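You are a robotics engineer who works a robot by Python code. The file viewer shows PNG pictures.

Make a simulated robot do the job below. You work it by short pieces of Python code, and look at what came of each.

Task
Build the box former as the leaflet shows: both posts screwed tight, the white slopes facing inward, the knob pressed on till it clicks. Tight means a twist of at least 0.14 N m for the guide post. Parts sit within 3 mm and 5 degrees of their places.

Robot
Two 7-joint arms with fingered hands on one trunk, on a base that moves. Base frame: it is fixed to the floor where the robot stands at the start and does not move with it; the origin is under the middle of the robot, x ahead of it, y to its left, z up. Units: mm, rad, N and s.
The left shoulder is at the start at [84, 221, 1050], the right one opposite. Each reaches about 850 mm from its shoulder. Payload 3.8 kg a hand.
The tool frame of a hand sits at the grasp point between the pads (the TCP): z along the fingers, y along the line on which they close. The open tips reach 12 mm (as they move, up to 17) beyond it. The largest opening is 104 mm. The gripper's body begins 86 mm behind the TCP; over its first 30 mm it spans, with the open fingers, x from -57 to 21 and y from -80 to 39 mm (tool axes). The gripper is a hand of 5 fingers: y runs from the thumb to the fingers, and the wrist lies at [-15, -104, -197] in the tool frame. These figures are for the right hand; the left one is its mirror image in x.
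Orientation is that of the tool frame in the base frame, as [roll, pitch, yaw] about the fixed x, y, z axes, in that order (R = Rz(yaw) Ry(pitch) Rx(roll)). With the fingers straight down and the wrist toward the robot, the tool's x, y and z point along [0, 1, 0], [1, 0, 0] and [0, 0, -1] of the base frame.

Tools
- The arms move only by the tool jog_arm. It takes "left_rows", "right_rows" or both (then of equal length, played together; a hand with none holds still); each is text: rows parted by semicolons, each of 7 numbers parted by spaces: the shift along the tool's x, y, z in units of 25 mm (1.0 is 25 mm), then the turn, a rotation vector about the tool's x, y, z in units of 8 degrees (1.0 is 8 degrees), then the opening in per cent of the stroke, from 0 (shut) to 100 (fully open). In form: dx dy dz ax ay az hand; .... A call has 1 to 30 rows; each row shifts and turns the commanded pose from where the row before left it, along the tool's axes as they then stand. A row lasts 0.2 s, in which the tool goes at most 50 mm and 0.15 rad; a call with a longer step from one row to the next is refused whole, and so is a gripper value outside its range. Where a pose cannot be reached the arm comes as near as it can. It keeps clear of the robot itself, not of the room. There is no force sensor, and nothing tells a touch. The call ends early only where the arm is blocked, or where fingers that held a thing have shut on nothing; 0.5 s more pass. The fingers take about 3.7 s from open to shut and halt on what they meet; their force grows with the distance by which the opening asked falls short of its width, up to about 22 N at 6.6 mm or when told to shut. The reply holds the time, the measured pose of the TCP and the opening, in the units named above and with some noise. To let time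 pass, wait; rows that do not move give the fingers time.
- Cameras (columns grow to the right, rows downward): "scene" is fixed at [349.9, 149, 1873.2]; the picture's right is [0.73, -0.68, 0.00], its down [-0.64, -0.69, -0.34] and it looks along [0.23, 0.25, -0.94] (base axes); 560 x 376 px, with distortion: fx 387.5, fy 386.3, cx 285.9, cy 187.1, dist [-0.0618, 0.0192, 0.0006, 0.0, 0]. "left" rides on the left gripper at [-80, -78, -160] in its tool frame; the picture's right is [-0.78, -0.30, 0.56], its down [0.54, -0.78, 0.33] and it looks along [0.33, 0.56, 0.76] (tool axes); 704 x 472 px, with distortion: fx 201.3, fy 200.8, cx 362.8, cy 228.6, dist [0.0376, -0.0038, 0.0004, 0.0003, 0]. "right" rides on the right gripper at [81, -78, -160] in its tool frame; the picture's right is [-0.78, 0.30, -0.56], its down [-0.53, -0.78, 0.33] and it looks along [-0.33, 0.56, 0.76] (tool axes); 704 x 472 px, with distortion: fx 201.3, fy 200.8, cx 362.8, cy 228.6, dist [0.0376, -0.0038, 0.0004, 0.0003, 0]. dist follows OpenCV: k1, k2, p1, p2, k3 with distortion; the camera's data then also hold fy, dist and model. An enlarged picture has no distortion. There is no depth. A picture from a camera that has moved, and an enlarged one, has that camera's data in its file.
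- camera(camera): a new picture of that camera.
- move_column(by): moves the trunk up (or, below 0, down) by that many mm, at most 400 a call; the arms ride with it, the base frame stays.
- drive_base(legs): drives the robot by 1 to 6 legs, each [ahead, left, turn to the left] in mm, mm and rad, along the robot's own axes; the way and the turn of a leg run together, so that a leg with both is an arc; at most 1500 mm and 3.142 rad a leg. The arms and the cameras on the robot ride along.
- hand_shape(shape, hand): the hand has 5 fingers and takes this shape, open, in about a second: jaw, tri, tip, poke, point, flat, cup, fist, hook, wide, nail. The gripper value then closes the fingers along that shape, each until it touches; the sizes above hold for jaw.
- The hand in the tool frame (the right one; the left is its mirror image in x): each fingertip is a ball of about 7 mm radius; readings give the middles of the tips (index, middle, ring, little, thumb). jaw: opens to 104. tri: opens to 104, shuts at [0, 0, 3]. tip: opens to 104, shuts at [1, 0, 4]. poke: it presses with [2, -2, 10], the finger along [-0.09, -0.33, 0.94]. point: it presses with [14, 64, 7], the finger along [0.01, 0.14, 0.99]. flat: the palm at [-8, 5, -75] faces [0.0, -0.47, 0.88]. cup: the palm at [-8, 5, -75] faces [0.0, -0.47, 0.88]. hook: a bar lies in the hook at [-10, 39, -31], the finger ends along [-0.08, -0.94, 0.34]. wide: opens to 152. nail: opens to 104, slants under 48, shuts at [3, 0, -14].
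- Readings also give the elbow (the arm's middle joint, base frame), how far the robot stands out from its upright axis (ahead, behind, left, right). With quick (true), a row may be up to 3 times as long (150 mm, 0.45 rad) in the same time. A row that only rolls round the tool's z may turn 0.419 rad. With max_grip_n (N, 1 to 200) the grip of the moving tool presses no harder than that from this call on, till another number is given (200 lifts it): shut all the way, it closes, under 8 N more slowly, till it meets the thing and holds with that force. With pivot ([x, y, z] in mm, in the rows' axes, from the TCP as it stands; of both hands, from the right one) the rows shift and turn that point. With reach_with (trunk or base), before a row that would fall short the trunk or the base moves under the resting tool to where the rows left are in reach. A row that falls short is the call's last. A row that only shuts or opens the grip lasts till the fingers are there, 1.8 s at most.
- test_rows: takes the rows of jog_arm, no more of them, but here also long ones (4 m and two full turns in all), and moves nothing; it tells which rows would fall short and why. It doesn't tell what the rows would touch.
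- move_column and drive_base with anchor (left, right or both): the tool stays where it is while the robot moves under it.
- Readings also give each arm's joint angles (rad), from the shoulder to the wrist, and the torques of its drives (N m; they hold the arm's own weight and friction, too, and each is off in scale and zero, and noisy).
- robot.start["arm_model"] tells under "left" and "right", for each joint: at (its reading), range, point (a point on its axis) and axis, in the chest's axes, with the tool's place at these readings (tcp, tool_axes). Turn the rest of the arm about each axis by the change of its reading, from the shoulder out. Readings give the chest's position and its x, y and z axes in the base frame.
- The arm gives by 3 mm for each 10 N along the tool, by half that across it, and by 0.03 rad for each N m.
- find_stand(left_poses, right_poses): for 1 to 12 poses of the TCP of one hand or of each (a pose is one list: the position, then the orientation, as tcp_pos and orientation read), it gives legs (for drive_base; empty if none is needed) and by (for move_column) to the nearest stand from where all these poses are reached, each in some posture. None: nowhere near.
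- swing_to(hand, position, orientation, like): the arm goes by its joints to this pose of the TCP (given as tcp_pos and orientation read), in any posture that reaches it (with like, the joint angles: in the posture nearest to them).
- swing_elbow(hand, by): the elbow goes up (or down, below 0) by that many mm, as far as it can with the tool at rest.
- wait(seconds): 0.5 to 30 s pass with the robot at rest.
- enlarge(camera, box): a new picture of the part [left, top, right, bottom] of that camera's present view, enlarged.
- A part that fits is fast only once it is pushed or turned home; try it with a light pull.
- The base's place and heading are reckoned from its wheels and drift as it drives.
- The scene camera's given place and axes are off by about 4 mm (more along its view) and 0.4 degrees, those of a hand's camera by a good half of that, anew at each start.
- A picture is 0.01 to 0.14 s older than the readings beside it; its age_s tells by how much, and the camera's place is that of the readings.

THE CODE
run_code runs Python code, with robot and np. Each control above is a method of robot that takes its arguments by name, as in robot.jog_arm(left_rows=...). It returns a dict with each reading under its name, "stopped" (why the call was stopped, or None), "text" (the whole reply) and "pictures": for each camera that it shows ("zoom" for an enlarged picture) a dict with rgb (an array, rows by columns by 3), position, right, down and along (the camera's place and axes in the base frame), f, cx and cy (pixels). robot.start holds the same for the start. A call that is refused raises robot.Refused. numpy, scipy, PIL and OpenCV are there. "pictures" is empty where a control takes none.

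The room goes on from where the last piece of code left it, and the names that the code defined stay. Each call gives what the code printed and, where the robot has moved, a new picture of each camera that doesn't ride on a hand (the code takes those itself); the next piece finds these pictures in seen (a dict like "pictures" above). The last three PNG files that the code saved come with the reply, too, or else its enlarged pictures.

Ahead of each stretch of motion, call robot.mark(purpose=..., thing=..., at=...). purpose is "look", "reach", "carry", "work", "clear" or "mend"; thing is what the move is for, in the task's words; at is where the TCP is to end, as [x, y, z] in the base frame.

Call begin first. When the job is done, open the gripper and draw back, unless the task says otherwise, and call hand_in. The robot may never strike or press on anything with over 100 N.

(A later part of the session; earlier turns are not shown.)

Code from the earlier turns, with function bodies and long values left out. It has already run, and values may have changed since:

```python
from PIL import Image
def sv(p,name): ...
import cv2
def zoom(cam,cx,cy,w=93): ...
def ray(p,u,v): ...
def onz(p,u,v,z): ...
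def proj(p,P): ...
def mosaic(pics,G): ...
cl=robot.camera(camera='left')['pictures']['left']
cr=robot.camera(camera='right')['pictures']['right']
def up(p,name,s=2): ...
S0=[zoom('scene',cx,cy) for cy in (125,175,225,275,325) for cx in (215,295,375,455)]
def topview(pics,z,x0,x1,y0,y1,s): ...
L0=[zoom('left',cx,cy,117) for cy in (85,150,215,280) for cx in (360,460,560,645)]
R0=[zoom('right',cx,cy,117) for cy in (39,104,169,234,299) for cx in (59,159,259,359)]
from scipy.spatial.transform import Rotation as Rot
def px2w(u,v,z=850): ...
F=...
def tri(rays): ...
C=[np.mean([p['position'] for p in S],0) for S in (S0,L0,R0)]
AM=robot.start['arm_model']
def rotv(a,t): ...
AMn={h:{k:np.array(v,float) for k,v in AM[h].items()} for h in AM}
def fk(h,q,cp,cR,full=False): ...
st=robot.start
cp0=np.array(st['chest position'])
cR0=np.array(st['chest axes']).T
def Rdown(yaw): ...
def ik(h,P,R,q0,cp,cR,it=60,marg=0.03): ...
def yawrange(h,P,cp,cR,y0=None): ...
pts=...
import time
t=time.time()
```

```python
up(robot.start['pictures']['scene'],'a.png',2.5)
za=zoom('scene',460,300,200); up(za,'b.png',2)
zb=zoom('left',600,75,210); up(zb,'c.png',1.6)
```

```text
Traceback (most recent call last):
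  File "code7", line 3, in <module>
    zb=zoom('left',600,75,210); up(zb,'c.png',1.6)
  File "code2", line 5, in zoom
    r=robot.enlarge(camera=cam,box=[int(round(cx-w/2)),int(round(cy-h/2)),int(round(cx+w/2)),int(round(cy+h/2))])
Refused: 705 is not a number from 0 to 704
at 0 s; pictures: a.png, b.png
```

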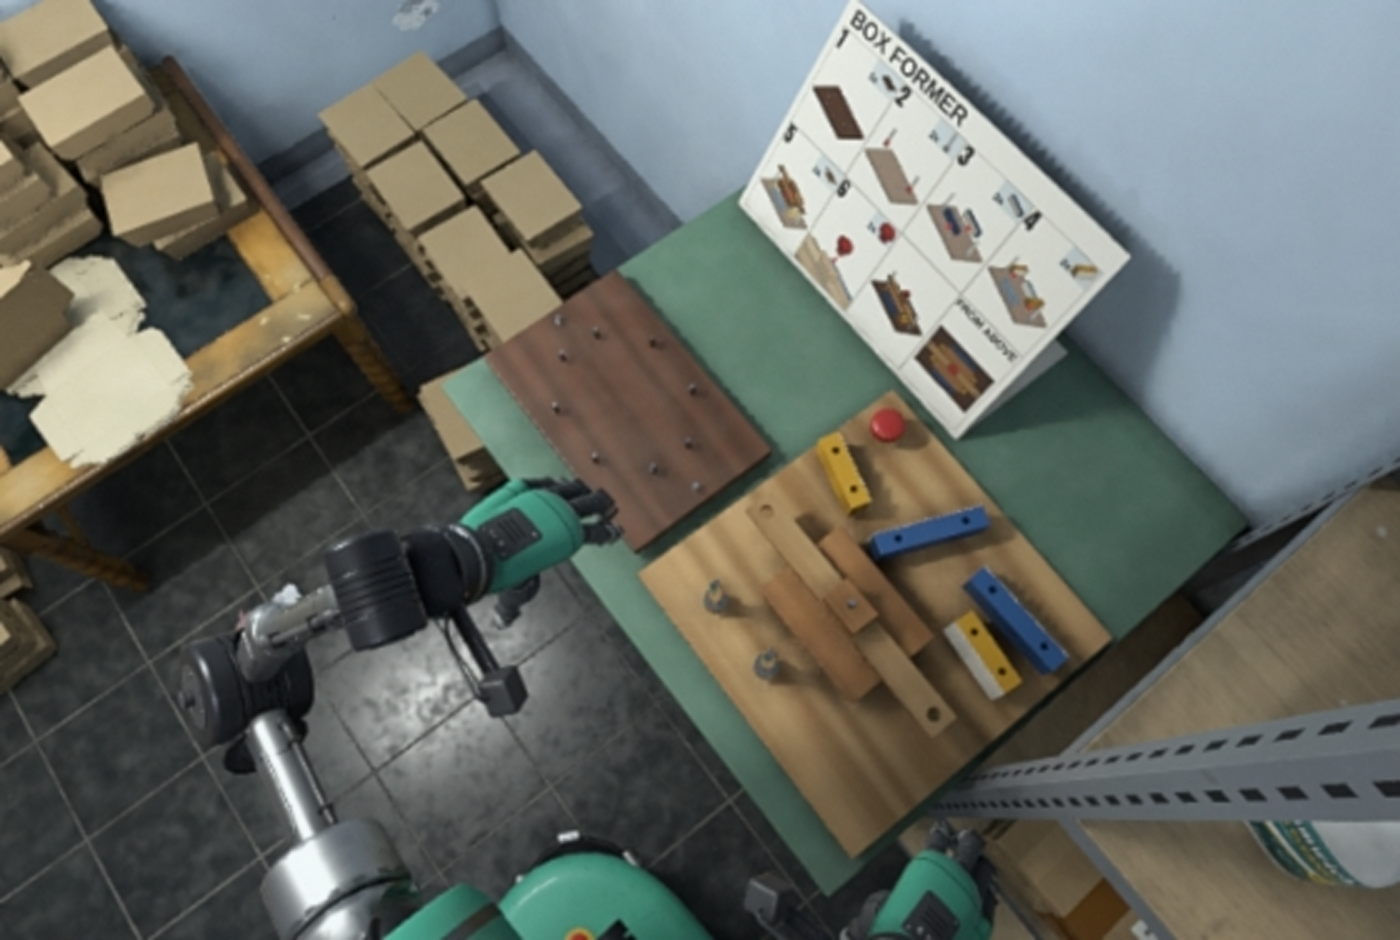

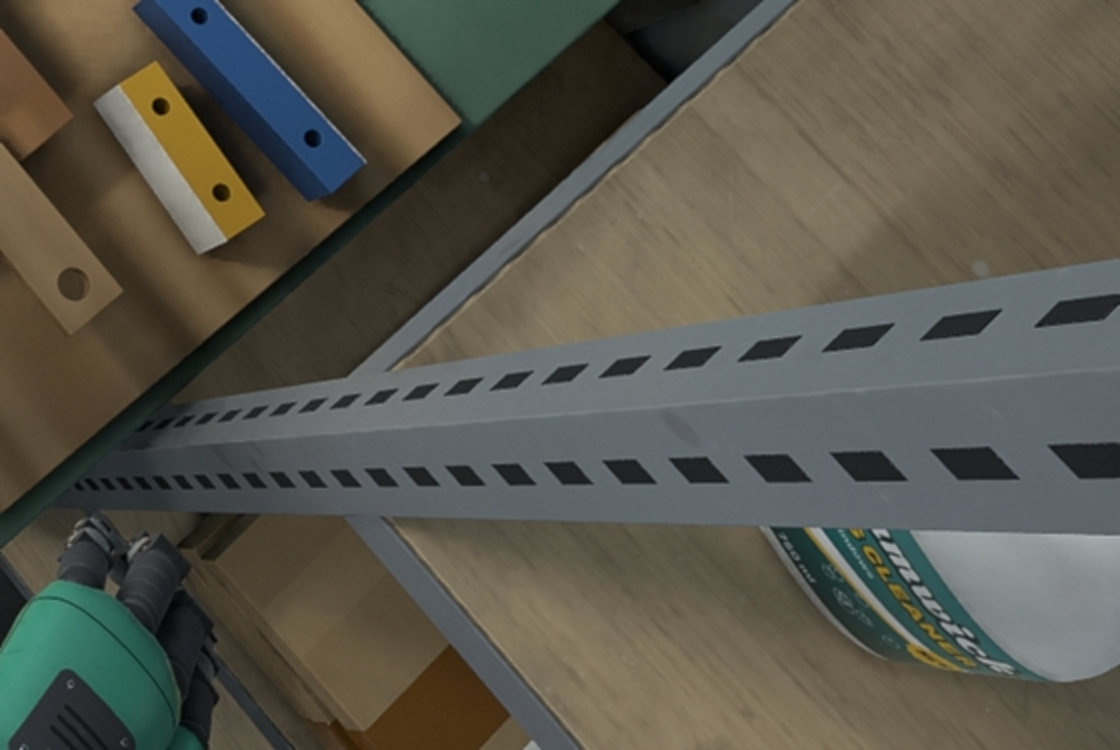

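```python
def zoom(cam,cx,cy,w=None):
    W,H=(560,376) if cam=='scene' else (704,472)
    if w is None: w=W/6
    h=w*H/W
    cx=min(max(cx,w/2),W-w/2);cy=min(max(cy,h/2),H-h/2)
    r=robot.enlarge(camera=cam,box=[int(round(cx-w/2)),int(round(cy-h/2)),int(round(cx+w/2)),int(round(cy+h/2))])
    return r['pictures']['zoom']
def grid(im,x1,y1,s,step=50,col=(255,255,0)):
    im=im.copy();H,W=im.shape[:2]
    for x in np.arange(np.floor(x1/step)*step,x1-H/s,-step):
        v=int(round((x1-x)*s));cv2.line(im,(0,v),(12,v),col,1);cv2.putText(im,str(int(x)),(14,v+4),0,0.4,col,1)
        for y in np.arange(np.floor(y1/step)*step,y1-W/s,-step):
            cv2.circle(im,(int(round((y1-y)*s)),v),1,col,-1)
    for y in np.arange(np.floor(y1/step)*step,y1-W/s,-step):
        u=int(round((y1-y)*s));cv2.line(im,(u,0),(u,12),col,1);cv2.putText(im,str(int(y)),(u-12,24),0,0.4,col,1)
    return im
ims=[grid(topview([p],900,350,900,-200,100,1.8),900,100,1.8) for p in (za,cl,cr)]
Image.fromarray(np.hstack(ims)).save('a.png')
sc=robot.start['pictures']['scene']
for nm,a,b,c in [('bumper1',(568/2.5,836/2.5),(1104/2,727/2),(285/2,704/2))]:
    print(tri([ray(sc,*a),ray(cl,*b)]),tri([ray(sc,*a),ray(cr,165/2,730/2)]),tri([ray(sc,*a),ray(cr,*c)]))
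print('estop',tri([ray(sc,578/2.5,937/2.5),ray(cl,1288/2,782/2),ray(cr,192/2,858/2)]))
print('link',tri([ray(cl,1284/2,717/2),ray(cr,238/2,803/2)]))
for q in [(480,490),(420,385),(405,410),(140,585),(50,650)]: print(onz(sc,q[0]/2.5,q[1]/2.5,0))
for q in [(345,310),(0,560)]: print(onz(sc,q[0]/2.5,q[1]/2.5,700))
```

```text
(array([158.25, 284.03, 204.67]), [np.float64(6.772509504415197), np.float64(6.772509504415292)]) (array([131.88, 302.5 ,  18.86]), [np.float64(2.6871810708638457), np.float64(2.687181070863962)]) (array([ -401.46,   662.75, -4422.14]), [np.float64(4.282529565734217), np.float64(4.282529565734263)])
estop (array([ 77.26, 148.17, 260.4 ]), [np.float64(11.667402117490676), np.float64(4.895355016488353), np.float64(6.87142824587013)])
link (array([168.33, 128.2 , 419.35]), [np.float64(1.490631317378151), np.float64(1.4906313173781485)])
[428.09 934.89   0.  ]
[ 481.43 1209.63    0.  ]
[ 422.81 1184.92    0.  ]
[-202.44 1248.55    0.  ]
[-408.54 1260.11    0.  ]
[425.07 977.37 700.  ]
[-115.02  992.27  700.  ]
at 0 s; pictures: a.png
```

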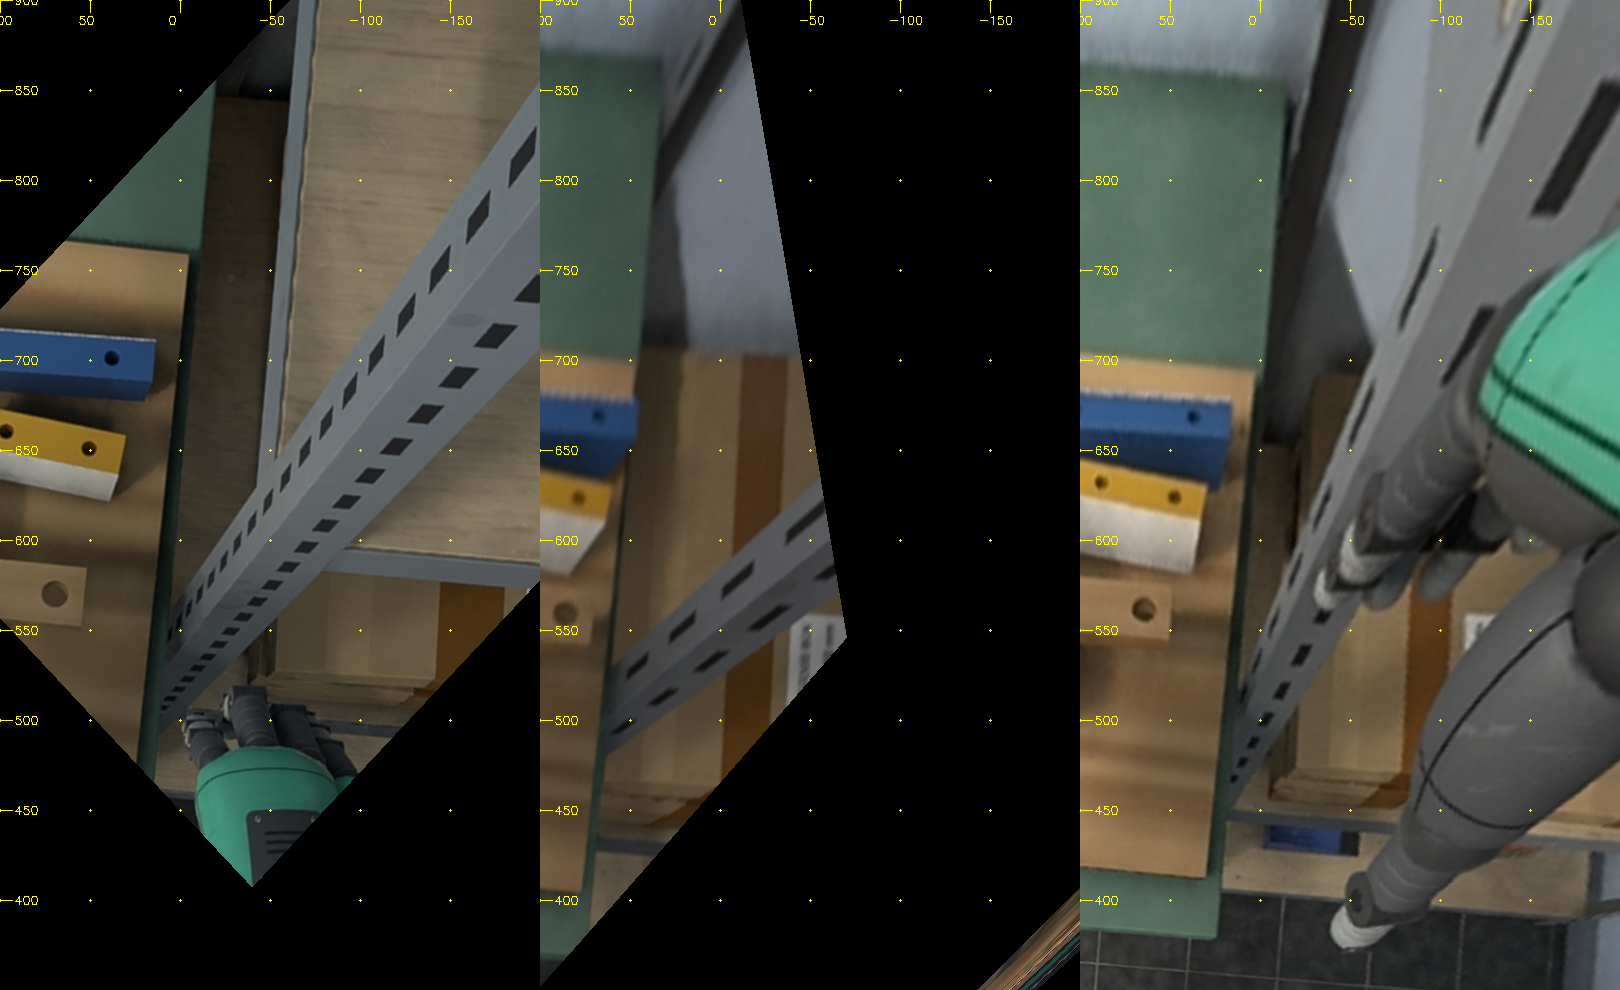

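```python
def Rt(yaw,lean=0,pitch=0):  # lean>0: wrist toward tool +x (left hand: little finger side)
    return Rdown(yaw)@rotv([0,1,0],-np.radians(lean))@rotv([1,0,0],np.radians(pitch))
def rpy(R): return Rot.from_matrix(R).as_euler('xyz')
print(Rt(0,15)@np.array([-80,-78,-160]))
need=[('y2',(672,69,842),-102,0),('y1',(709,314,842),-112,0),('b1',(728,200,842),-118,0),('b2',(722,70,842),-4.5,12),('knob',(786,319,842),-20,0),('Bf',(660,548,850),-5,0),('YL',(598,645,850),-5,0),('sL+',(603,690,875),90,0),('sL-',(603,690,875),-90,0),('sR+',(578,418,875),90,0),('sR-',(578,418,875),-90,0),('pl',(590,555,970),-5,0)]
r=robot.find_stand(left_poses=[list(map(float,p))+list(map(float,rpy(Rt(y,l)))) for n,p,y,l in need]);print(r['text'])
def chest(x,y,hd,dz):
    Rz=rotv([0,0,1],np.radians(hd)); return Rz@(cp0-[-2.3,-1.1,0])+[x,y,dz],Rz@cR0
def margin(q): 
    rg=AMn['left']['range'];return np.minimum(q-rg[:,0],rg[:,1]-q)
for S in [(150,250,0,0),(150,300,-15,0),(150,350,-25,0),(130,350,-25,100),(150,300,-15,100),(150,400,-30,100),(170,250,-5,100)]:
    cp,cR=chest(*S);out=[]
    for n,p,y,l in need:
        q,ok=ik('left',np.array(p,float),Rt(0),AMn['left']['at'],cp,cR,100)
        for f in (0.33,0.66,1): q,ok=ik('left',np.array(p,float),Rt(y*f,l),q,cp,cR,100)
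        out.append(f"{n}:{'ok' if ok else 'NO'}({q[3]:.1f},{q[5]:.1f})")
    print(S,' '.join(out),yawrange('left',(578,418,875),cp,cR),yawrange('left',(603,690,875),cp,cR),yawrange('left',(497,218,865),cp,cR))
```

```text
[-78.   -35.86 175.25]
legs: [[150.0, 225.0, 0.0], [0.0, 0.0, -0.262]]
by: -100.0
(150, 250, 0, 0) y2:NO(1.9,-0.6) y1:NO(1.4,-1.2) b1:NO(1.6,-1.0) b2:NO(2.0,-0.9) knob:ok(1.6,-0.9) Bf:ok(2.2,-1.4) YL:ok(2.2,-1.6) sL+:ok(2.1,-2.0) sL-:ok(1.5,-2.0) sR+:ok(2.1,-2.0) sR-:ok(2.1,-1.4) pl:ok(2.3,-1.6) [-240, -30] [-180, 150] [-250, 100]
(150, 300, -15, 0) y2:NO(1.7,-0.7) y1:ok(1.6,-1.1) b1:NO(1.4,-1.1) b2:NO(1.9,-1.0) knob:ok(1.8,-0.7) Bf:ok(2.4,-1.7) YL:ok(2.4,-1.8) sL+:NO(2.3,-2.0) sL-:ok(1.7,-2.0) sR+:ok(2.2,-1.5) sR-:ok(2.3,-1.1) pl:NO(2.5,-2.0) None [-130, 70] None
(150, 350, -25, 0) y2:NO(1.6,-0.7) y1:ok(1.7,-1.5) b1:ok(1.3,-1.1) b2:NO(1.8,-1.1) knob:ok(1.9,-1.5) Bf:NO(2.5,-1.9) YL:NO(2.5,-1.9) sL+:NO(2.4,-2.0) sL-:ok(1.9,-2.0) sR+:NO(2.2,-1.6) sR-:ok(2.4,-1.0) pl:NO(2.5,-2.0) None [-130, 0] None
(130, 350, -25, 100) y2:NO(1.6,-0.5) y1:ok(1.5,-1.4) b1:ok(1.2,-1.4) b2:NO(1.8,-0.9) knob:ok(1.8,-1.3) Bf:ok(2.4,-1.5) YL:ok(2.4,-1.5) sL+:ok(2.3,-2.0) sL-:ok(1.8,-1.9) sR+:NO(2.1,-2.0) sR-:ok(2.3,-0.7) pl:NO(2.5,-2.0) None [-180, 20] [-250, 40]
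(150, 300, -15, 100) y2:NO(1.8,-0.5) y1:ok(1.5,-1.4) b1:ok(1.2,-1.4) b2:NO(1.9,-0.9) knob:ok(1.8,-1.3) Bf:ok(2.3,-1.4) YL:ok(2.4,-1.5) sL+:ok(2.3,-2.0) sL-:ok(1.7,-1.9) sR+:NO(2.2,-2.0) sR-:ok(2.3,-0.9) pl:NO(2.5,-2.0) None [-190, 250] [-20, 40]
(150, 400, -30, 100) y2:NO(1.6,-0.5) y1:ok(1.7,-1.3) b1:ok(1.2,-1.3) b2:NO(1.8,-0.9) knob:ok(1.9,-1.3) Bf:NO(2.5,-1.5) YL:NO(2.5,-1.0) sL+:NO(2.5,-2.0) sL-:ok(2.0,-1.8) sR+:NO(2.1,-2.0) sR-:ok(2.4,-0.6) pl:NO(2.5,-2.0) None [-180, -20] [-250, 30]
(170, 250, -5, 100) y2:NO(1.9,-0.5) y1:ok(1.5,-1.5) b1:ok(1.1,-1.4) b2:NO(2.0,-0.8) knob:ok(1.8,-1.2) Bf:ok(2.3,-1.4) YL:ok(2.3,-1.5) sL+:ok(2.2,-2.0) sL-:ok(1.6,-1.9) sR+:NO(2.2,-2.0) sR-:ok(2.2,-1.0) pl:NO(2.5,-1.9) None [-180, 250] [-10, 40]
at 0 s; pictures: scene
```

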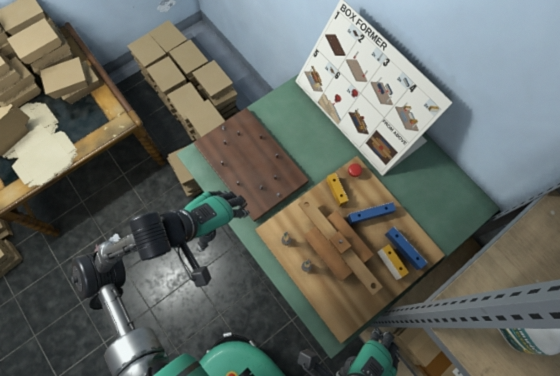

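```python
def unit(v): v=np.asarray(v,float); return v/np.linalg.norm(v)
def rotm(a,t):
    return Rot.from_rotvec(np.outer(t,unit(a))).as_matrix()
def ang(a,u,v):
    u=u-(u@a)[...,None]*a; v=v-(v@a)[...,None]*a
    return np.arctan2(np.cross(u,v)@a,(u*v).sum(-1))
def dec3(R,a,b,c):
    a,b,c=unit(a),unit(b),unit(c)
    Rc=R@c; d=Rc@a-(a@b)*(b@c); A=a@c-(a@b)*(b@c); B=a@np.cross(b,c); ph=np.arctan2(B,A); al=np.arccos(np.clip(d/np.hypot(A,B),-1,1))
    out=[]
    for s in(1,-1):
        t2=ph+s*al; R2=rotm(b,t2); t1=ang(a,R2@c,Rc); R3=np.swapaxes(rotm(a,t1)@R2,1,2)@R
        t3=ang(c,np.tile(b,(len(R),1)),R3@b); out.append(np.stack([t1,t2,t3],-1))
    return out
PSI=np.radians(np.arange(-180,180,4.))
def aik(h,P,R,cp,cR):
    m=AMn[h];Sh=m['point'][1];E=m['point'][3];W0=m['point'][5];R0=m['tool_axes'].T
    Pc=cR.T@(np.array(P,float)-cp);Rc=cR.T@R;D=Rc@R0.T;W=Pc+D@(W0-m['tcp'])
    t4=np.linspace(m['range'][3,0]+.15,m['range'][3,1],200)-m['at'][3];Ws=rotm(m['axis'][3],t4)@(W0-E)+E-Sh;ds=np.linalg.norm(Ws,axis=1)
    d=np.linalg.norm(W-Sh)
    if d>ds.max() or d<ds.min(): return None
    t=np.interp(-d,-ds,t4);R4=rotv(m['axis'][3],t);w=unit(R4@(W0-E)+E-Sh);n=unit(W-Sh)
    e0=unit((E-Sh)-((E-Sh)@w)*w); dn=cR.T@np.array([0,0,-1.]); e1=unit(dn-(dn@n)*n)
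    Ra=np.c_[n,e1,np.cross(n,e1)]@np.c_[w,e0,np.cross(w,e0)].T
    Rs=rotm(n,PSI)@Ra;mid=m['range'].mean(1);half=(m['range'][:,1]-m['range'][:,0])/2
    def best(c,sl):
        qs=[(x+m['at'][sl]-mid[sl]+np.pi)%(2*np.pi)-np.pi+mid[sl] for x in c];mg=[(half[sl]-abs(q-mid[sl])).min(1) for q in qs]
        return qs,mg
    q1,m1=best(dec3(Rs,*m['axis'][:3]),slice(0,3));q2,m2=best(dec3(np.swapaxes(Rs@R4,1,2)@D,*m['axis'][4:]),slice(4,7))
    qa=np.where((m1[0]>m1[1])[:,None],q1[0],q1[1]); qb=np.where((q2[0][:,1]<0)[:,None],q2[0],q2[1])
    q=np.c_[qa,np.full(len(PSI),t+m['at'][3]),qb]
    return dict(q=q,mg=(half-abs(q-mid)).min(1),el=(Rs@(E-Sh)+Sh)@cR.T+cp,W=cR@W+cp)
def bm(h,P,R,cp,cR):
    a=aik(h,P,R,cp,cR); return -1 if a is None else a['mg'].max()
need=[('y2',(672,69,842),-102,0),('y1',(709,314,842),-112,0),('b1',(728,200,842),-118,0),('b2',(722,70,842),-4.5,12),('knob',(786,319,842),-20,0),('Bn',(520,560,880),-5,12),('YL',(598,645,940),-5,0),('pl',(590,555,970),-5,0),('p2',(497,218,865),-40,0)]
def yr(P,cp,cR,h='left',th=0.08):
    ys=np.arange(-180,181,15);return ''.join(('#' if bm(h,P,Rt(y),cp,cR)>th else '.') if y else ('0' if bm(h,P,Rt(y),cp,cR)>th else '_') for y in ys)
res=[]
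for x in (50,100,150):
 for y in (50,125,200,275):
  for hd in (0,-15,-30):
   for dz in (0,100,200):
    cp,cR=chest(x,y,hd,dz);ms=np.array([bm('left',p,Rt(yy,l),cp,cR) for n,p,yy,l in need]);res.append((ms.min(),(x,y,hd,dz),ms))
res.sort(key=lambda r:-r[0])
for m,S,ms in res[:25]:
    cp,cR=chest(*S);print(S,ms,yr((578,418,875),cp,cR),yr((603,690,875),cp,cR))
```

```text
(50, 275, -30, 200) [0.92 0.79 0.56 0.98 1.08 0.28 0.47 0.21 0.17] ############0######..#### ############0############
(150, 200, 0, 200) [0.46 0.79 0.5  0.52 1.06 0.29 0.47 0.21 0.16] ############0######..#### ############0############
(50, 50, -30, 200) [0.96 0.54 0.59 0.79 1.23 0.67 0.73 0.7  0.13] ############0############ ............0#########...
(100, 275, -15, 200) [0.54 0.82 0.44 0.6  1.09 0.18 0.35 0.12 0.23] ############0#####...#### ############0############
(100, 200, -15, 200) [0.81 0.77 0.71 0.86 1.04 0.35 0.54 0.26 0.11] ############0######..#### ############0############
(50, 200, -30, 200) [1.05 0.73 0.71 1.01 1.07 0.48 0.69 0.37 0.08] ############0############ ##....######0############
(150, 125, 0, 200) [0.7  0.72 0.71 0.76 1.06 0.49 0.7  0.38 0.08] ############0#######..### ##....######0############
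(100, 200, 0, 0) [0.44 0.54 0.34 0.53 1.01 0.22 0.6  0.41 0.08] ############0#######..### ##..########0############
(100, 50, -15, 200) [1.   0.62 0.65 0.81 1.13 0.73 0.8  0.68 0.07] ############0############ ..........##0##########..
(50, 200, -15, 100) [0.78 0.62 0.36 0.86 1.13 0.32 0.63 0.38 0.07] ############0#######..### ###.########0############
(50, 125, -30, 200) [1.   0.64 0.67 0.87 1.11 0.68 0.73 0.59 0.07] ############0############ .........###0###########.
(150, 50, 0, 200) [0.9  0.64 0.67 0.86 1.11 0.73 0.91 0.6  0.07] ############0########..## .........###0##########..
(100, 275, -30, 200) [1.04 0.88 0.84 0.95 0.85 0.19 0.34 0.06 0.06] ###########._..###..##### ############0############
(100, 125, -15, 200) [1.02 0.71 0.71 0.92 1.05 0.57 0.77 0.45 0.05] ############0#######..### #......#####0############
(100, 125, 0, 100) [0.65 0.56 0.41 0.75 1.15 0.46 0.78 0.49 0.04] ############0#######...## #......#####0############
(50, 50, -15, 100) [0.84 0.45 0.46 0.84 1.22 0.68 0.74 0.67 0.03] ############0############ ..........##0#########...
(100, 50, 0, 100) [0.85 0.48 0.46 0.9  1.19 0.71 0.91 0.71 0.03] ############0########..## .........###0##########..
(50, 200, -15, 0) [0.81 0.52 0.47 0.89 1.02 0.29 0.61 0.45 0.02] ############0#######..### #....#######0############
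(100, 50, -30, 200) [0.91 0.64 0.7  0.6  0.99 0.63 0.7  0.66 0.01] ############0############ ...........#0##########..
(50, 125, -15, 100) [0.89 0.55 0.52 0.96 1.14 0.54 0.73 0.56 0.01] ############0########.### ........####0###########.
(100, 275, -15, 100) [0.66 0.75 0.7  0.68 0.92 0.01 0.28 0.08 0.06] ##########.._..###..##### ############0############
(150, 200, -15, 200) [0.92 0.84 0.84 0.91 0.82 0.26 0.42 0.12 0.  ] ###########._...###.##### ############0############
(50, 50, 0, 0) [ 0.67 -1.   -1.    0.89  1.02  0.77  0.82  0.86  0.15] ############0#########.## ..........##0########....
(50, 50, 0, 100) [ 0.66 -1.   -1.    0.86  0.93  0.84  1.04  0.88  0.2 ] ############0#########.## ..........##0########....
(50, 50, 0, 200) [ 0.38 -1.   -1.    0.77  0.65  0.98  1.15  0.91  0.36] ############0############ ...........#0#######.....
at 0 s; pictures: none, as the robot has not moved
```

```python
import matplotlib
```

```text
Traceback (most recent call last):
  File "code11", line 1, in <module>
    import matplotlib
ModuleNotFoundError: No module named 'matplotlib'
at 0 s; pictures: none, as the robot has not moved
```

```python
def fmap(P,cp,cR,h='left',lean=0,name=''):
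    ys=np.arange(-180,181,5);im=np.zeros((len(PSI),len(ys),3),np.uint8)
    for j,y in enumerate(ys):
        a=aik(h,P,Rt(y,lean),cp,cR)
        if a is None: continue
        v=np.where(a['mg']>0,np.clip(90+a['mg']*400,0,255),25)
        br=a['q'][:,1]>np.pi/2
        im[:,j,1]=v; im[:,j,0]=np.where(br,v,25); im[:,j,2]=np.where(a['el'][:,2]<930,v,25)
    im=cv2.resize(im,None,fx=2.5,fy=2,interpolation=cv2.INTER_NEAREST)
    for y in(-90,0,90): im[:,int((y+180)/5*2.5)]=(120,120,120); im[int((y+180)/4*2),:]=(120,120,120)
    cv2.putText(im,name,(2,12),0,0.4,(255,255,255),1); im[:,-1]=255; im[-1]=255
    return im
pl=[('sR',(578,418,875)),('sL',(603,690,875)),('p2',(497,218,865)),('y2',(672,69,842)),('b1',(728,200,842)),('Bn',(520,560,880)),('pl',(590,555,970))]
rows=[]
for S in [(100,200,0,0),(100,200,0,120),(100,200,-10,200),(100,200,-10,280),(130,170,0,200)]:
    cp,cR=chest(*S);rows.append(np.hstack([fmap(p,cp,cR,name=n+str(S)) for n,p in pl]))
Image.fromarray(np.vstack(rows)).save('a.png')
a=aik('left',st['left_tcp_pos'],Rt(0),cp0,cR0);i=np.argmin(np.linalg.norm(a['el']-st['left_elbow'],axis=1));print(np.degrees(PSI[i]),a['q'][i])
```

```text
48.00000000000001 [ 0.61  1.32  0.58  2.17  1.52 -1.93  0.48]
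at 0 s; pictures: a.png
```

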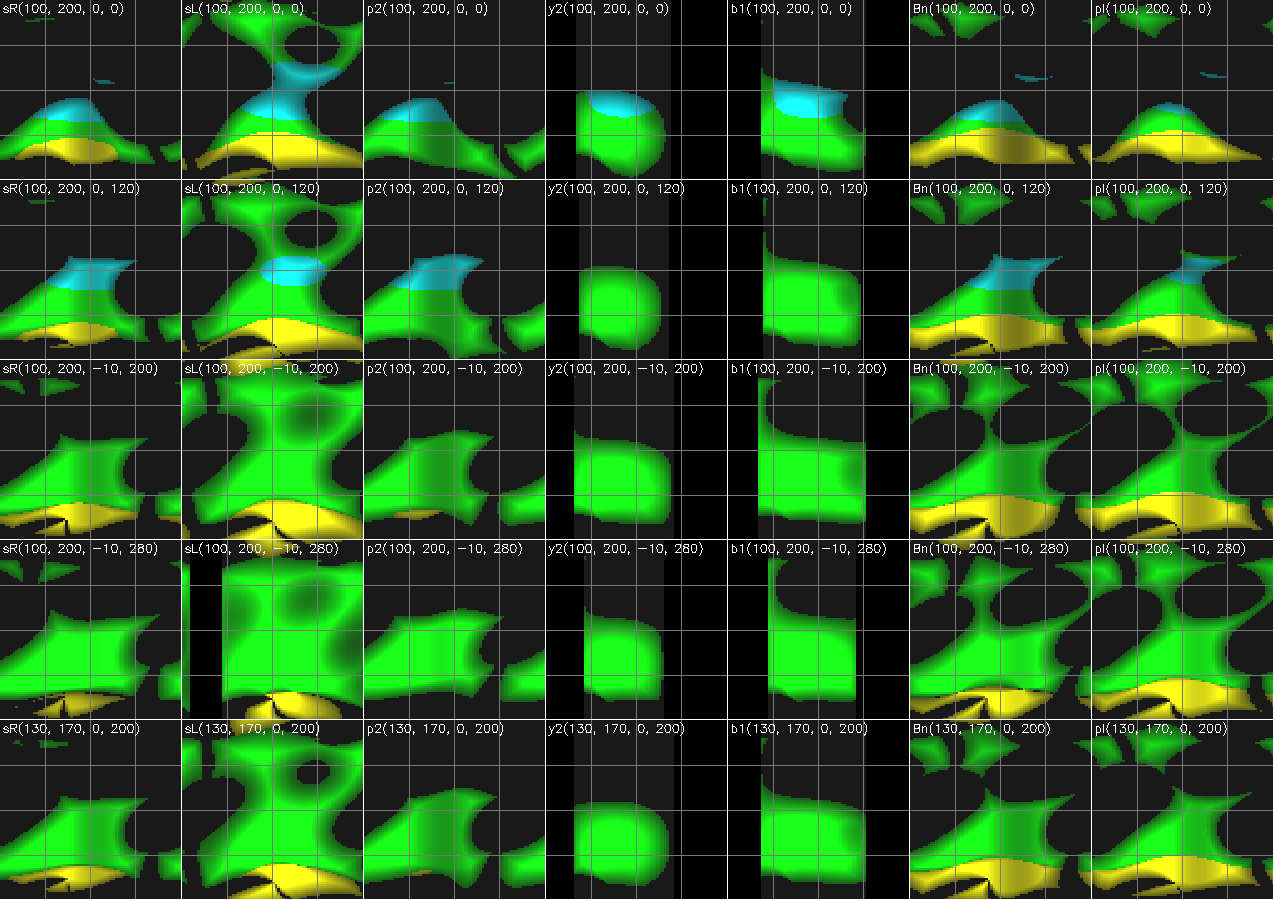

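```python
robot.mark(purpose='reach',thing='guide post',at=[390,376,1071])
r=robot.move_column(by=230,anchor='both');print(r['text'])
```

```text
time: 4.2
left_tcp_pos: [390.4, 378.0, 1069.1]
left_orientation: [3.141, 0.001, 1.571]
left_width: 103.7
left_shape: jaw
left_fingertips: [[-6.1, 58.1, 2.6], [10.9, 59.5, 4.4], [27.9, 60.1, -0.4], [43.0, 57.2, -18.6], [-0.3, -59.1, 2.4]]
left_joint angles: [-0.131, 0.747, 0.459, 2.251, 0.838, -1.559, 0.176]
left_joint torques: [6.13, 8.38, 4.75, 4.84, -0.13, 0.81, 0.11]
left_elbow: [13.0, 432.8, 1091.0]
right_tcp_pos: [430.8, -3.1, 1001.7]
right_orientation: [-3.139, -0.001, 1.569]
right_width: 103.8
right_shape: jaw
right_fingertips: [[6.0, 57.8, 3.5], [-11.0, 58.3, 3.5], [-27.9, 59.0, 0.1], [-43.2, 57.8, -19.4], [-0.7, -58.8, 1.7]]
right_joint angles: [1.312, 0.527, -1.595, 2.012, 0.635, -1.489, 1.536]
right_joint torques: [13.71, 0.27, 7.14, 1.89, -0.68, -0.05, -0.05]
right_elbow: [274.1, -344.1, 1220.0]
trunk travel left (down, up): [-370.0, 87.0]
robot x, y, heading: [-2.3, -1.1, 0.003]
stands out: [507.0, 316.0, 501.0, 395.0]
chest position: [-23.2, -0.3, 1298.3]
chest axes: [[0.9998, 0.0, -0.0223], [0.0, 1.0, -0.0001], [0.0223, 0.0001, 0.9998]]
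at 4 s; pictures: scene
```

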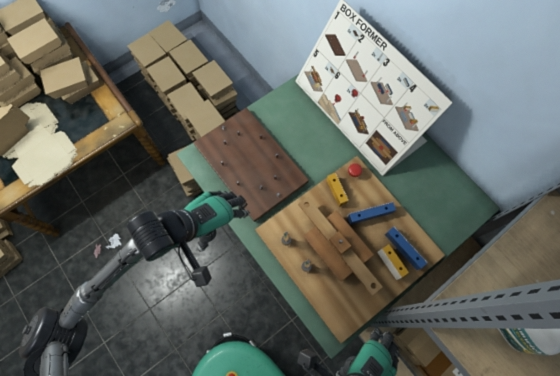

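```python
cp0=np.array(r['chest position']);cR0=np.array(r['chest axes']).T
last=r
rows=[]
for S in [(150,200,-10,0),(160,230,-15,0),(150,270,-22,0),(170,200,-10,0)]:
    cp,cR=chest(*S);rows.append(np.hstack([fmap(p,cp,cR,name=n+str(S)) for n,p in pl]+[fmap((440,40,930),cp,cR,'right',name='Rpark')]))
    print(S,np.array([bm('left',p,Rt(yy,l),cp,cR) for n,p,yy,l in need]))
Image.fromarray(np.vstack(rows)).save('a.png')
cr1=robot.camera(camera='right');print(cr1['text']);up(cr1['pictures']['right'],'b.png',1.3)
```

```text
(150, 200, -10, 0) [ 0.4   0.52 -1.    0.58  1.08  0.47  0.64  0.37  0.34]
(160, 230, -15, 0) [ 0.53  0.81 -1.    0.63  1.18  0.36  0.5   0.24  0.31]
(150, 270, -22, 0) [ 0.57  0.86 -1.    0.65  1.17  0.27  0.39  0.15  0.33]
(170, 200, -10, 0) [ 0.52  0.77 -1.    0.62  1.13  0.43  0.58  0.31  0.29]
taken
at 4 s; pictures: a.png, b.png
```

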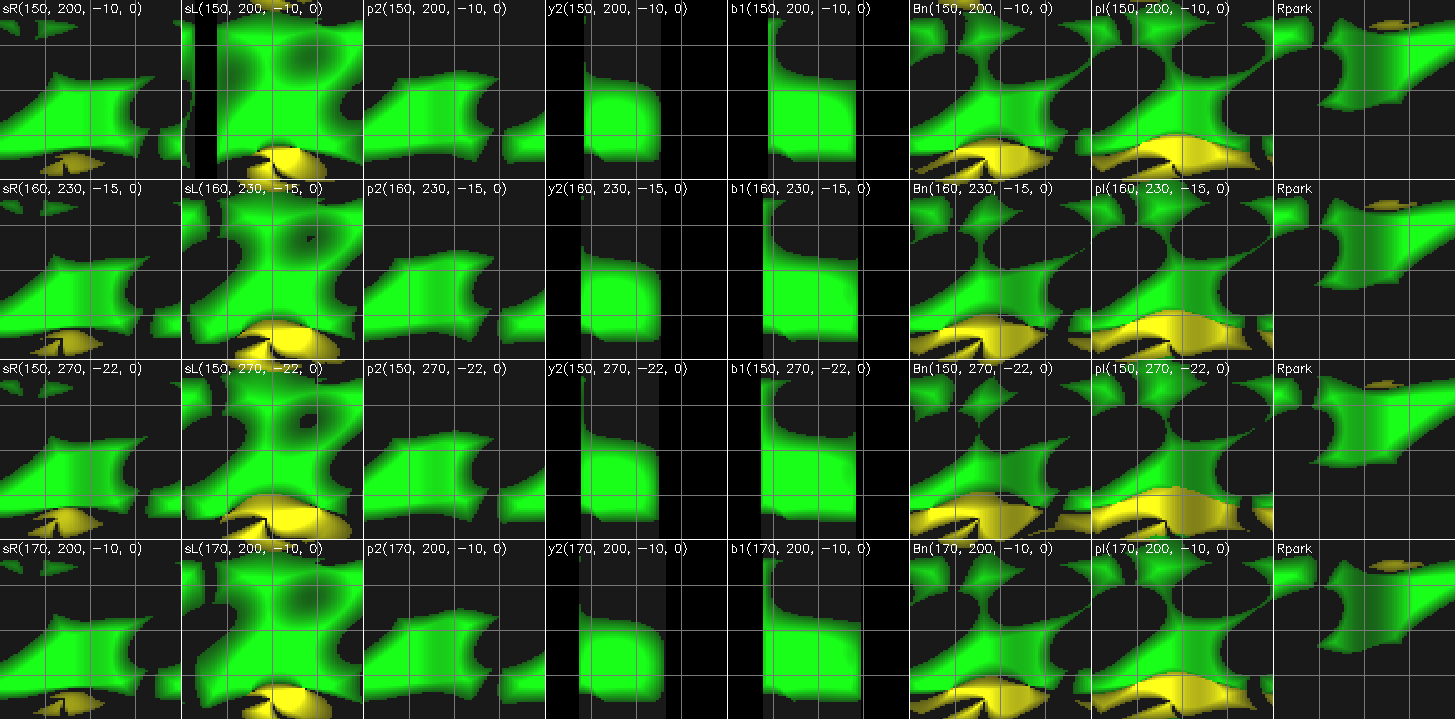

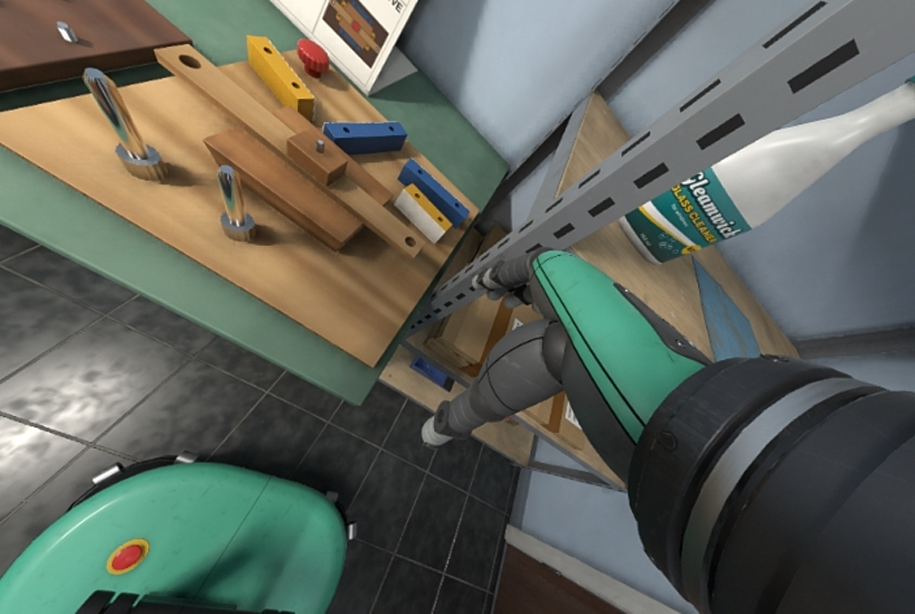

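```python
def pose(r,h): return np.array(r[h+'_tcp_pos'],float),Rot.from_euler('xyz',r[h+'_orientation']).as_matrix()
CMD={h:list(pose(last,h))+[100.] for h in('left','right')}
def mkrows(start,poses):
    P,R,_=start;rows=[]
    for p,r_,g in poses:
        d=R.T@(p-P)/25;a=np.degrees(Rot.from_matrix(R.T@r_).as_rotvec())/8
        rows.append(' '.join(f'{v:.5f}' for v in list(d)+list(a))+f' {g:.2f}');P,R=p,r_
    return rows
def path(start,wps,v=32,w=0.125,n=None,blend=30,ease=True):
    """smooth path through waypoints (P,R,grip); v mm/row, w rad/row peak"""
    K=[start]+list(wps);Ps=np.array([k[0] for k in K],float);Rs=Rot.from_matrix([k[1] for k in K]);gs=np.array([k[2] for k in K],float)
    T=np.r_[0,np.cumsum([max(np.linalg.norm(Ps[i+1]-Ps[i])/v,(Rs[i].inv()*Rs[i+1]).magnitude()/w,1e-3) for i in range(len(K)-1)])]
    from scipy.spatial.transform import Slerp
    sl=Slerp(T,Rs)
    def pos(t): return np.array([np.interp(t,T,Ps[:,k]) for k in range(3)])
    if n is None: n=int(np.ceil(T[-1]+(2 if ease else 0)))
    wt=np.ones(n)
    if ease and n>=3:
        wt=np.minimum(1,np.minimum(np.arange(1,n+1),np.arange(n,0,-1))/3)
    ts=np.cumsum(wt)/wt.sum()*T[-1];ts[-1]=T[-1];out=[]
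    for t in ts:
        p=pos(t)
        for i in range(1,len(K)-1):
            la=np.linalg.norm(Ps[i]-Ps[i-1]);lb=np.linalg.norm(Ps[i+1]-Ps[i])
            if la<1e-6 or lb<1e-6: continue
            ta=T[i]-min(.5,blend/la)*(T[i]-T[i-1]);tb=T[i]+min(.5,blend/lb)*(T[i+1]-T[i])
            if ta<t<tb:
                s=(t-ta)/(tb-ta);p=(1-s)**2*pos(ta)+2*s*(1-s)*Ps[i]+s*s*pos(tb)
        out.append((p,sl(min(t,T[-1])).as_matrix(),float(np.interp(t,T,gs))))
    return out
def W(p,R,g): return (np.array(p,float),R,float(g))
def yawof(R): return np.degrees(np.arctan2(R[1,1],R[0,1]))
def show(r,h='left'):
    P,R=pose(r,h);e=np.degrees(Rot.from_matrix(R@CMD[h][1].T).as_rotvec())
    print(f"t={r['time']} stopped={r['stopped']} P={P} dP={P-CMD[h][0]} yaw={yawof(R):.2f} dR={e} w={r[h+'_width']} q={np.array(r[h+'_joint angles'])} el={r[h+'_elbow']} tq={r[h+'_joint torques']}")
    if r['stopped']: print(r['text'][:400])
def test(poses,h='left'):
    rows=mkrows(CMD[h],poses if len(poses)<=30 else poses[1::2][:29]+[poses[-1]])
    t=robot.test_rows(**{h+'_rows':'; '.join(rows)});return t['text']
LOG=[]
def run(poses,h='left',quiet=False,**kw):
    global last
    for i in range(0,len(poses),30):
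        ch=poses[i:i+30];r=robot.jog_arm(**{h+'_rows':'; '.join(mkrows(CMD[h],ch))},**kw);last=r
        CMD[h]=list(ch[-1]);LOG.append((h,CMD[h],{k:v for k,v in r.items() if k!='pictures'}))
        if r['stopped']:
            show(r,h);CMD[h]=list(pose(r,h))+[ch[-1][2]];raise RuntimeError('stopped')
    if not quiet: show(r,h)
    return r
Sx,Sy,Sh=175,205,-10
def pre(P,yaw): 
    Rz=rotv([0,0,1],np.radians(-Sh)+0.003);return Rz@(np.array(P,float)-[Sx,Sy,0])+[-2.3,-1.1,0],Rt(yaw-Sh)
pr=path(CMD['right'],[W(*pre((425,15,890),40),100)],n=12)
plf=path(CMD['left'],[W(*pre((530,350,1000),45),60)],n=12)
print(pr[-1][0],plf[-1][0]);print(test(pr,'right'));print(test(plf))
```

```text
[ 277.32 -143.96  890.  ] [ 321.51  204.31 1000.  ]
every row is in reach
right fingertips at the last pose, as now bent (base frame): [[310.0, -97.0, 888.0], [324.0, -107.0, 887.0], [337.0, -118.0, 891.0], [347.0, -129.0, 910.0], [240.0, -190.0, 889.0]]
every row is in reach
left fingertips at the last pose, as now bent (base frame): [[360.0, 249.0, 999.0], [346.0, 259.0, 998.0], [333.0, 270.0, 1002.0], [319.0, 276.0, 1021.0], [288.0, 156.0, 1000.0]]
at 4 s; pictures: scene
```

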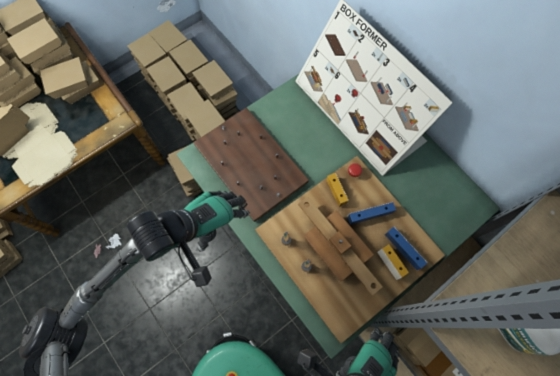

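```python
robot.mark(purpose='reach',thing='guide post',at=[530,350,1000])
plf=path(CMD['left'],[W(*pre((530,350,1000),45),100)],n=12)
r=robot.jog_arm(left_rows='; '.join(mkrows(CMD['left'],plf)),right_rows='; '.join(mkrows(CMD['right'],pr)))
CMD['left']=list(plf[-1]);CMD['right']=list(pr[-1]);show(r);show(r,'right');last=r
if not r['stopped']:
    d=rotv([0,0,1],np.radians(5))@np.array([Sx+2.3,Sy+1.1,0])
    r=robot.drive_base(legs=[[float(d[0]),float(d[1]),float(np.radians(Sh)-0.003)]]);print(r['text']);last=r
```

```text
t=7.2 stopped=None P=[ 322.   203.9 1002.3] dP=[ 0.49 -0.41  2.3 ] yaw=55.02 dR=[0.07 0.16 0.02] w=103.7 q=[-0.12  0.06 -0.38  2.44 -0.7  -2.01  0.94] el=[2.1, 225.8, 1005.1] tq=[4.8, -1.49, -0.3, 5.91, -0.67, 0.48, 0.01]
t=7.2 stopped=None P=[ 279.4 -146.5  889.8] dP=[ 2.08 -2.54 -0.2 ] yaw=50.03 dR=[-0.07 -0.31  0.03] w=103.8 q=[ 1.21  1.32 -2.    2.36  0.44 -0.54  0.67] el=[104.6, -495.8, 1248.4] tq=[6.93, 2.69, 5.0, 4.07, -0.16, 0.58, 0.1]
time: 9.5
left_tcp_pos: [529.1, 351.5, 1001.6]
left_orientation: [-3.14, -0.003, 2.358]
left_width: 103.7
left_shape: jaw
left_fingertips: [[-6.1, 58.1, 2.6], [10.9, 59.5, 4.4], [27.9, 60.1, -0.4], [43.0, 57.2, -18.6], [-0.3, -59.1, 2.4]]
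left_joint angles: [-0.119, 0.058, -0.379, 2.442, -0.703, -2.011, 0.941]
left_joint torques: [4.34, -1.06, -0.12, 6.04, -0.57, 0.52, 0.03]
left_elbow: [218.6, 425.6, 1003.5]
right_tcp_pos: [425.2, 14.0, 890.4]
right_orientation: [3.14, 0.005, 2.265]
right_width: 103.8
right_shape: jaw
right_fingertips: [[6.0, 57.8, 3.5], [-11.0, 58.3, 3.5], [-27.9, 59.0, 0.1], [-43.2, 57.8, -19.4], [-0.7, -58.8, 1.7]]
right_joint angles: [1.21, 1.316, -2.005, 2.356, 0.442, -0.539, 0.667]
right_joint torques: [6.88, 2.19, 4.5, 3.77, -0.09, 0.57, 0.0]
right_elbow: [193.2, -302.0, 1250.9]
trunk travel left (down, up): [-370.0, 87.0]
robot x, y, heading: [174.6, 204.7, -0.173]
stands out: [371.0, 359.0, 331.0, 565.0]
chest position: [154.2, 210.7, 1298.3]
chest axes: [[0.9846, -0.1733, -0.0223], [0.1733, 0.9849, -0.0011], [0.0221, -0.0028, 0.9998]]
at 10 s; pictures: scene
```

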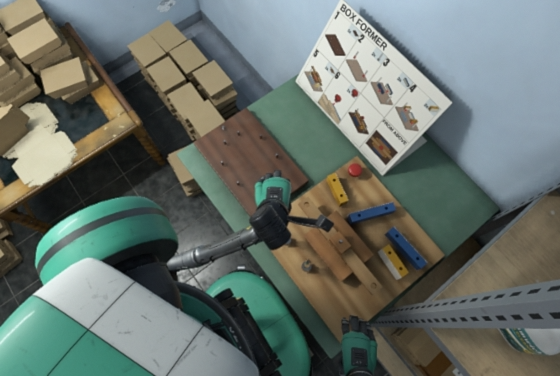

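```python
r=robot.hand_shape(shape='tri',hand='left');last=r;print(r['left_fingertips'],r['left_width'],r['left_tcp_pos'],r['left_orientation'])
cpN=np.array(r['chest position']);cRN=np.array(r['chest axes']).T
c=robot.camera(camera='left');print(c.keys())
for i in range(4):
    p=robot.camera(camera='left')['pictures']['left'];print(p['position'],p['along']*1000,p['right']*1000)
q=robot.camera(camera='right')['pictures']['right']
up(np.hstack([p['rgb'],q['rgb']]),'a.png',1.2)
t=time.time();zoom('left',300,200);print(time.time()-t)
```

```text
[[-8.0, 57.9, 3.0], [8.6, 58.9, 3.5], [25.4, -7.5, -53.0], [37.3, -9.3, -57.4], [0.0, -59.9, 2.3]] 102.0 [526.3, 351.6, 1000.9] [3.141, -0.003, 2.358]
dict_keys(['stopped', 'text', 'taken', 'pictures'])
[ 530.5  237.2 1161.1] [ 154.9  630.  -761. ] [ 338.2 -757.5 -558.3]
[ 530.5  237.2 1161.1] [ 154.9  630.  -761. ] [ 338.2 -757.5 -558.3]
[ 530.5  237.2 1161.1] [ 154.9  630.  -761. ] [ 338.2 -757.5 -558.3]
[ 530.5  237.2 1161.1] [ 154.9  630.  -761. ] [ 338.2 -757.5 -558.3]
0.809657096862793
at 10 s; pictures: scene, a.png
```

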